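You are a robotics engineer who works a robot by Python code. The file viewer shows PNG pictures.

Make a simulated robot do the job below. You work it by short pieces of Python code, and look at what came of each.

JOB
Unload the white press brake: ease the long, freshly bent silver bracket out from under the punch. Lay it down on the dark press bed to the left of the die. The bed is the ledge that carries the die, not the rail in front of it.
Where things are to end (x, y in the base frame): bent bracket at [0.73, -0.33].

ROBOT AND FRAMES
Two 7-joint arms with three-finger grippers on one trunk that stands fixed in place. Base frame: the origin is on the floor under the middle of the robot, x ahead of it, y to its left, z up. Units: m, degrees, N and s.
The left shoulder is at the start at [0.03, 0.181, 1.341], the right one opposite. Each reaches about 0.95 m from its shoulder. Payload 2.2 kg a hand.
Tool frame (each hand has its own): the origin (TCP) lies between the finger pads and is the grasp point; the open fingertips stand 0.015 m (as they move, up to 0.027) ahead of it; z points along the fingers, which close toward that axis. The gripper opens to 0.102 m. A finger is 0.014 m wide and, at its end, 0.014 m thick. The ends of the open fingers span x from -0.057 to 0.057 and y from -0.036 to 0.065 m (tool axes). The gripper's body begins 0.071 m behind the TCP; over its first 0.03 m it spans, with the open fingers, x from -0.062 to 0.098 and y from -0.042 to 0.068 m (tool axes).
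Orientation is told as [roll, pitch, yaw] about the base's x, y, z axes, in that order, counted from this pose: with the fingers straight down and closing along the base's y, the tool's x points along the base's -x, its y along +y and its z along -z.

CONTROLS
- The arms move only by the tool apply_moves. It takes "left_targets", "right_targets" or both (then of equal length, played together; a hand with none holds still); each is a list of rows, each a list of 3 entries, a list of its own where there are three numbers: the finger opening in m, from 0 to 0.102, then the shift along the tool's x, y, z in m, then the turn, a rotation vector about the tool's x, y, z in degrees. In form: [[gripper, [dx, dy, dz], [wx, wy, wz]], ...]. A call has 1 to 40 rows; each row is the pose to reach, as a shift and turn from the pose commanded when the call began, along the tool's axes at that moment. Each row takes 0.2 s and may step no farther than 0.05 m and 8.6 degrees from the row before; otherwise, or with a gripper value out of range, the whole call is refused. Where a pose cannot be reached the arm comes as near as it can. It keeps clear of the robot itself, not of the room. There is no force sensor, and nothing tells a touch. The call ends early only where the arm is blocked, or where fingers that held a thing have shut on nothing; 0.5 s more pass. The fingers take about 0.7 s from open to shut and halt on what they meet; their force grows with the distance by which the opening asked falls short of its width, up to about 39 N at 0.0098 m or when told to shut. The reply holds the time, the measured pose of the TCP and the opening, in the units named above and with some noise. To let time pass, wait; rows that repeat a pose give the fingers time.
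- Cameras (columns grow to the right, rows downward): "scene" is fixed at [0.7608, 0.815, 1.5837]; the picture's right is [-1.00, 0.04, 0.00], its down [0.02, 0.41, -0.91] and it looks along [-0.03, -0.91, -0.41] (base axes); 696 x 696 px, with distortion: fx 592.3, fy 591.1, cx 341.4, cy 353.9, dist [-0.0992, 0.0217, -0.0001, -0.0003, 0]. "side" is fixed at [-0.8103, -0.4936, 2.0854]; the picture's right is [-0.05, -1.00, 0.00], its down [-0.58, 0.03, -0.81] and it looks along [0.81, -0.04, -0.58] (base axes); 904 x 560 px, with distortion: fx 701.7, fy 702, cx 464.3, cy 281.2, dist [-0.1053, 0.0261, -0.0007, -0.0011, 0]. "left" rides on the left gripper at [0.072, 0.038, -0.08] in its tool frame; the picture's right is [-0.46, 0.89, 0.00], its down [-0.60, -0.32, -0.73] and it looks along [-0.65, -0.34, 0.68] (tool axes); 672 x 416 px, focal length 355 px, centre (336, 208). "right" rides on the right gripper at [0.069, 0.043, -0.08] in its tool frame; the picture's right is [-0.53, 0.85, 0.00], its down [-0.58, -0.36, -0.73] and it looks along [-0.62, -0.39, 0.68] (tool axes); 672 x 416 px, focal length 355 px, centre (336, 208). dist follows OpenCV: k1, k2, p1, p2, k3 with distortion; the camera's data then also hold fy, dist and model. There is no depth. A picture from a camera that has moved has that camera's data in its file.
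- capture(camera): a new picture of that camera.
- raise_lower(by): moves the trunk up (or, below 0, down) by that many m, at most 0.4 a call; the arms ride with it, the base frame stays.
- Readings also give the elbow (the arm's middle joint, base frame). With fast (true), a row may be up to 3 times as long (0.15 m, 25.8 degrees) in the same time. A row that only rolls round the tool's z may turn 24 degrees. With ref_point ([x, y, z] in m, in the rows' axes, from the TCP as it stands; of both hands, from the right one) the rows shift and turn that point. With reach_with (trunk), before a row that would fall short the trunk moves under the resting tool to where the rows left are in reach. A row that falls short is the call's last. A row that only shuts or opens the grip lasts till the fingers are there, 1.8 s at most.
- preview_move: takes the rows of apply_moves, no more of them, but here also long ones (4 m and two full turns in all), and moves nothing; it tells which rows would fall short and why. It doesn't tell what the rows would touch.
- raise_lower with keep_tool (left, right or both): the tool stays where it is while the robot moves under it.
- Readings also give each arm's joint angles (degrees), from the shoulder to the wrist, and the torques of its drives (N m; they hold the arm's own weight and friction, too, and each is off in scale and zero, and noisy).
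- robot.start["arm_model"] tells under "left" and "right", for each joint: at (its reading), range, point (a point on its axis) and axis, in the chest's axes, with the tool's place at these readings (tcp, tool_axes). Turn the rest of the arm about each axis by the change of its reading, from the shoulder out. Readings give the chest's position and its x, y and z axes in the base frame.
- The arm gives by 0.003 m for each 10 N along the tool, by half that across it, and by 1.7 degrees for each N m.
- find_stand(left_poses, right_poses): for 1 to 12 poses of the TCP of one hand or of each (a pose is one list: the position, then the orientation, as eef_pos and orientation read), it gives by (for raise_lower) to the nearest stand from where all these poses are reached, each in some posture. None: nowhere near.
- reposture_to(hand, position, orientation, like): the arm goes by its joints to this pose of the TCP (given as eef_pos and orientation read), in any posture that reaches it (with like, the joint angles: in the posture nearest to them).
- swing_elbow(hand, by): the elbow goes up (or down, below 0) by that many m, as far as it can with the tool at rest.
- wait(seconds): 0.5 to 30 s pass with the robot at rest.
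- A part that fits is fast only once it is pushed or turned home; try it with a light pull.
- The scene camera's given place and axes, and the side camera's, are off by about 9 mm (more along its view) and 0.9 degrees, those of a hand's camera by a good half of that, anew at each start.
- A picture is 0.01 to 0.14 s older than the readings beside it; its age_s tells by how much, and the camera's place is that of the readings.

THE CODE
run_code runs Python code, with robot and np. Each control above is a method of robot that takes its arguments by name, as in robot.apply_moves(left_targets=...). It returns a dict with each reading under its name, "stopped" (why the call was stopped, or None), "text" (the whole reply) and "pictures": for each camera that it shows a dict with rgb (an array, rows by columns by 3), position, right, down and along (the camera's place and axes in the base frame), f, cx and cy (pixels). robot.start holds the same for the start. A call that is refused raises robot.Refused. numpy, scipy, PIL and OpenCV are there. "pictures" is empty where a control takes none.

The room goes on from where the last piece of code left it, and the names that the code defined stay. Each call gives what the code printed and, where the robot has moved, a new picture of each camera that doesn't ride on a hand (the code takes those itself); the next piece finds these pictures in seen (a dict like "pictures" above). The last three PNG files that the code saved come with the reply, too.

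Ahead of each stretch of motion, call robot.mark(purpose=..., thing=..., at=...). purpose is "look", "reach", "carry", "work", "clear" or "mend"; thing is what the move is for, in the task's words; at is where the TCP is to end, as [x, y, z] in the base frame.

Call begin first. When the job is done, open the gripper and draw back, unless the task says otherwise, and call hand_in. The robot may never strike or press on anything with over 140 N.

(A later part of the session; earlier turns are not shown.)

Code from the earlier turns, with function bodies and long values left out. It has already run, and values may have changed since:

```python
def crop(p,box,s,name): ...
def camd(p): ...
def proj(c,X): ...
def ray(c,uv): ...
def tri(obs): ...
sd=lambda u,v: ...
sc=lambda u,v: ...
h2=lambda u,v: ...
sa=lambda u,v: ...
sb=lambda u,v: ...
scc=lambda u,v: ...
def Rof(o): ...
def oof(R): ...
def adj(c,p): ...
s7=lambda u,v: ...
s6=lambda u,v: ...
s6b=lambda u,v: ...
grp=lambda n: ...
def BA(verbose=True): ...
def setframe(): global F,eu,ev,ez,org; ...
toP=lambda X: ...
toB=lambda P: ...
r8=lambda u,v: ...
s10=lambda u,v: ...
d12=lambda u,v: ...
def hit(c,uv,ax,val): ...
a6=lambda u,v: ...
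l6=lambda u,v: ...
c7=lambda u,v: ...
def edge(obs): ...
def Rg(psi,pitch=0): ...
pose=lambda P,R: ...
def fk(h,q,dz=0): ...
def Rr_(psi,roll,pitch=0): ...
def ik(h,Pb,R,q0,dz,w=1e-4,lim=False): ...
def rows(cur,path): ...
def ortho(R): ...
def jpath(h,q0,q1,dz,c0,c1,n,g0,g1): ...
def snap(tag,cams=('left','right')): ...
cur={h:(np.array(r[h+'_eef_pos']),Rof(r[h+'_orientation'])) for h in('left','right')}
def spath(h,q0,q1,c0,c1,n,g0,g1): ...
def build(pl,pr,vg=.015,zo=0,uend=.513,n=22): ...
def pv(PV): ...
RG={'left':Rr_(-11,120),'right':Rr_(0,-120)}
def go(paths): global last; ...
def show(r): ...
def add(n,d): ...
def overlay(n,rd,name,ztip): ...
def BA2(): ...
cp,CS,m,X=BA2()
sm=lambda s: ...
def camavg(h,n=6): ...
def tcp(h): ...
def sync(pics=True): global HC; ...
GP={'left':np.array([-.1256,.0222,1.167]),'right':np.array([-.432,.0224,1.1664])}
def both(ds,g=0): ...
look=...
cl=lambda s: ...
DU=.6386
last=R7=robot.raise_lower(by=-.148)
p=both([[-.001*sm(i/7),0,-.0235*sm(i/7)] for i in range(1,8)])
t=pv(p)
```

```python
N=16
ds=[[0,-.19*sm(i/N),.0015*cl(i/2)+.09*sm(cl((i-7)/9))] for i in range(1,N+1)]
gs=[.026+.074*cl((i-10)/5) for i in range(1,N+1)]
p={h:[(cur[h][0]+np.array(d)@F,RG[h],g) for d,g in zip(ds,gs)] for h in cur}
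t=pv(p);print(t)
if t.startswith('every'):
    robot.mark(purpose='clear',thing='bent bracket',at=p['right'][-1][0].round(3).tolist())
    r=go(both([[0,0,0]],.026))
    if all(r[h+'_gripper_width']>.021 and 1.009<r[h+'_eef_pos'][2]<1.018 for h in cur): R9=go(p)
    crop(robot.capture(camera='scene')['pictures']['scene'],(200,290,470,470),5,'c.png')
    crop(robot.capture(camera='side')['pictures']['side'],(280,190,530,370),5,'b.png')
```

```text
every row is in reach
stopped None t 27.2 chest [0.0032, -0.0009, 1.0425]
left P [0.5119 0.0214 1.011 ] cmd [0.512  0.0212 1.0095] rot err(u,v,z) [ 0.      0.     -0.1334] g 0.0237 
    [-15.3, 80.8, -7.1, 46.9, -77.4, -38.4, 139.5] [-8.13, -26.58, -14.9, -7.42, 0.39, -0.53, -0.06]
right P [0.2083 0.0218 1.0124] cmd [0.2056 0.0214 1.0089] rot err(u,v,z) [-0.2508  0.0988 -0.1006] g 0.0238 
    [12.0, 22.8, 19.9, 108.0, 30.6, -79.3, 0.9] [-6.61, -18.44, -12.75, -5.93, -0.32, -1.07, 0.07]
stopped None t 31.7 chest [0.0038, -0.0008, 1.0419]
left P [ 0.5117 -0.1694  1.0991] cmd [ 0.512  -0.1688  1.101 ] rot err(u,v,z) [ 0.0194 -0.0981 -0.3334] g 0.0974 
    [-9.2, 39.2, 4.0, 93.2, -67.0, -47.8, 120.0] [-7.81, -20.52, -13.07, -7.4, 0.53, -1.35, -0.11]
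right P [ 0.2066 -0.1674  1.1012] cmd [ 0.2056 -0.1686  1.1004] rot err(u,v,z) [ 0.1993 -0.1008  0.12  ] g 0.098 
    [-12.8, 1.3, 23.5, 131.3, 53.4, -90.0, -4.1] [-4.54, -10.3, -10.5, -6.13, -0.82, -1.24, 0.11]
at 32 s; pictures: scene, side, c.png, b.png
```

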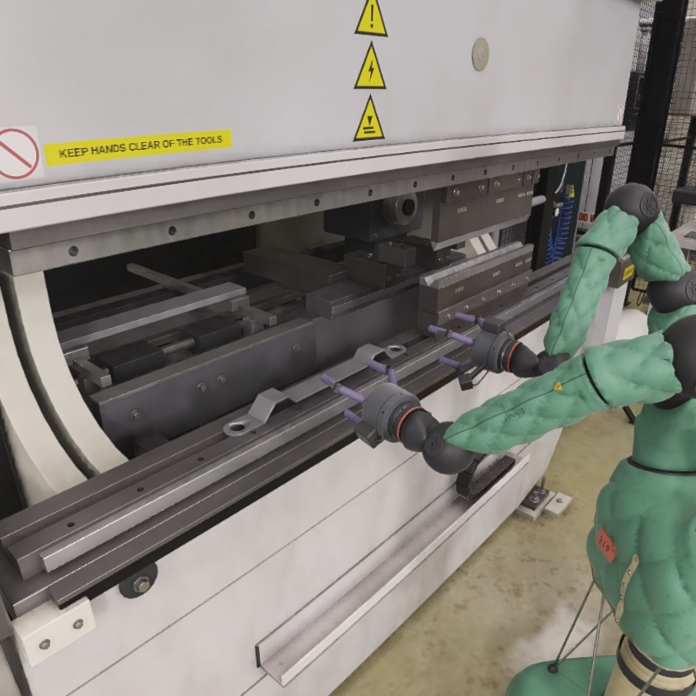

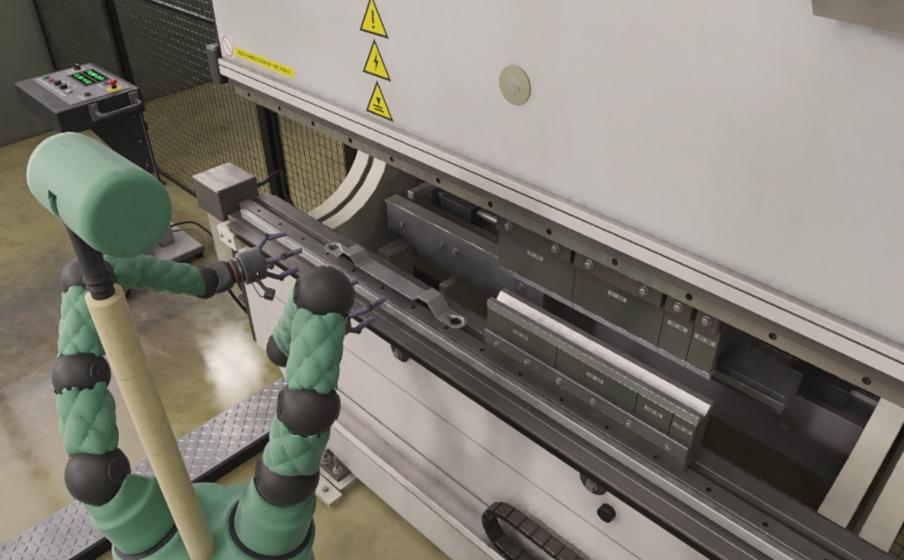

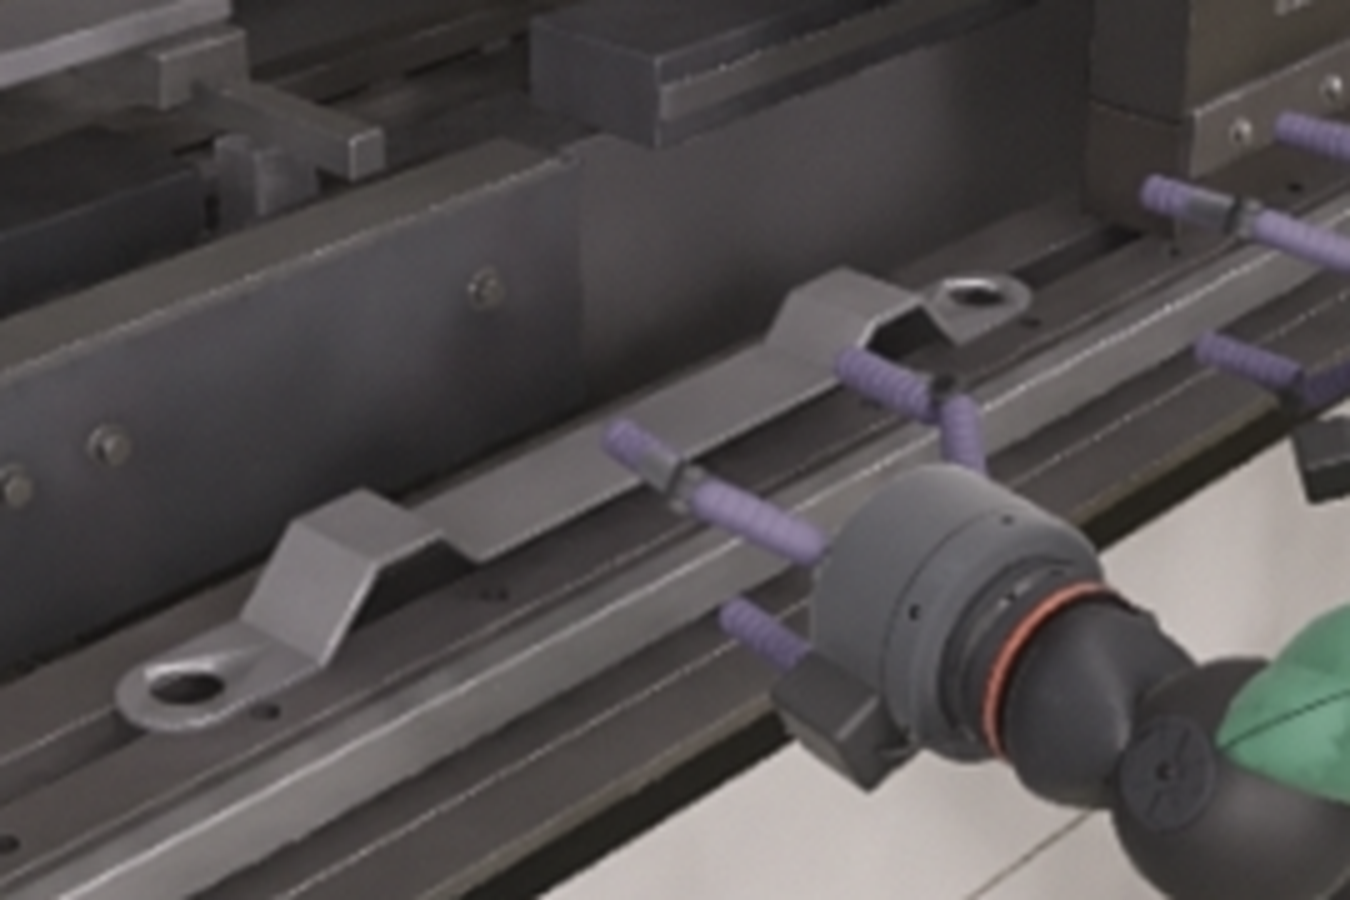

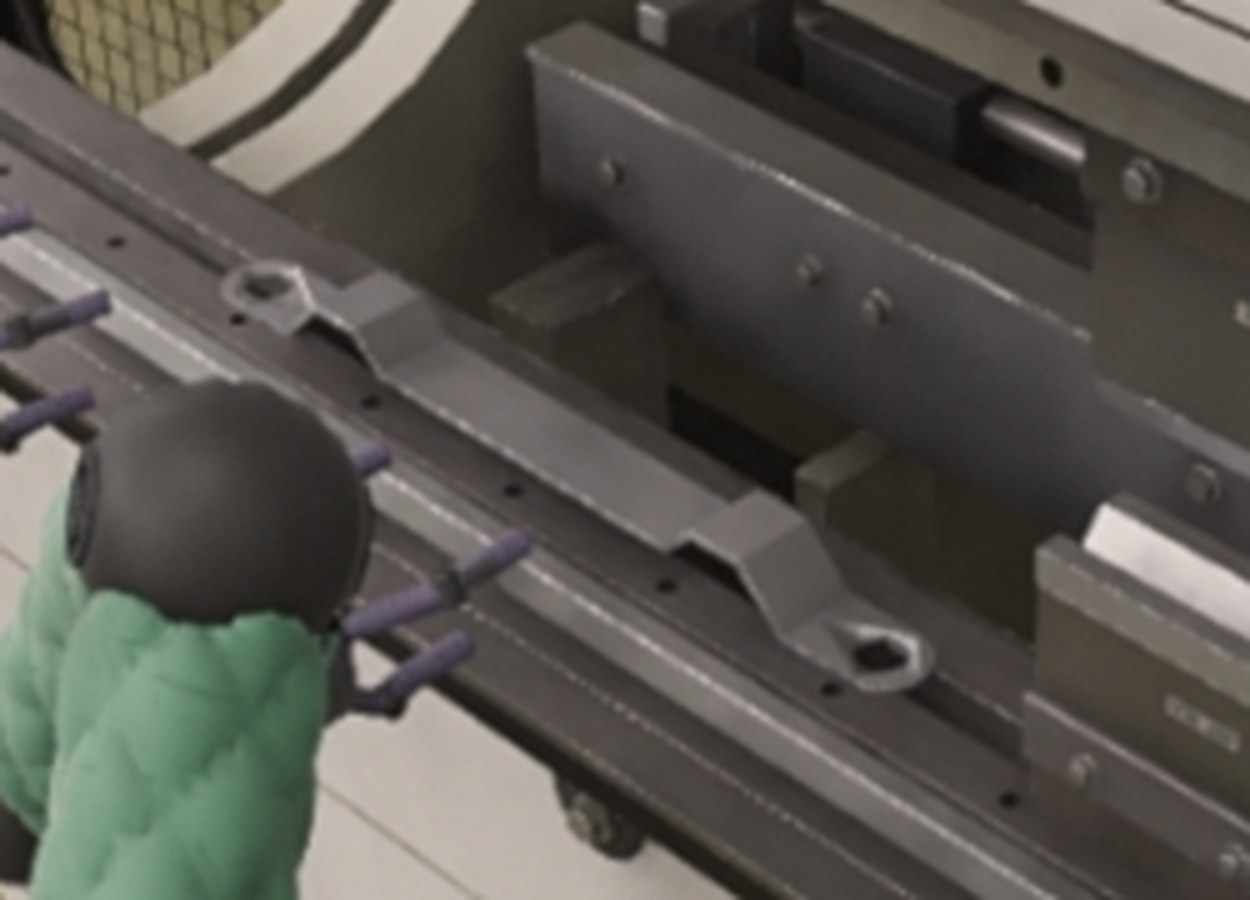

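```python
A=[tri([(CS['scene'],np.array([200+a[0]/5,290+a[1]/5])),(CS['side'],np.array([280+b[0]/5,190+b[1]/5]))])[0] for a,b in[((186,685),(266,287)),((976,295),(880,654))]]
print(A,(A[0]+A[1])/2,toP(A))
```

```text
[array([ 0.9035, -0.1518,  0.9802]), array([ 0.557 , -0.5017,  0.9796])] [ 0.7303 -0.3267  0.9799] [[0.6083 0.0301 0.9802]
 [0.1159 0.0322 0.9796]]
at 32 s; pictures: none, as the robot has not moved
```

Request:
hand_in()

```text
Handed in.
```

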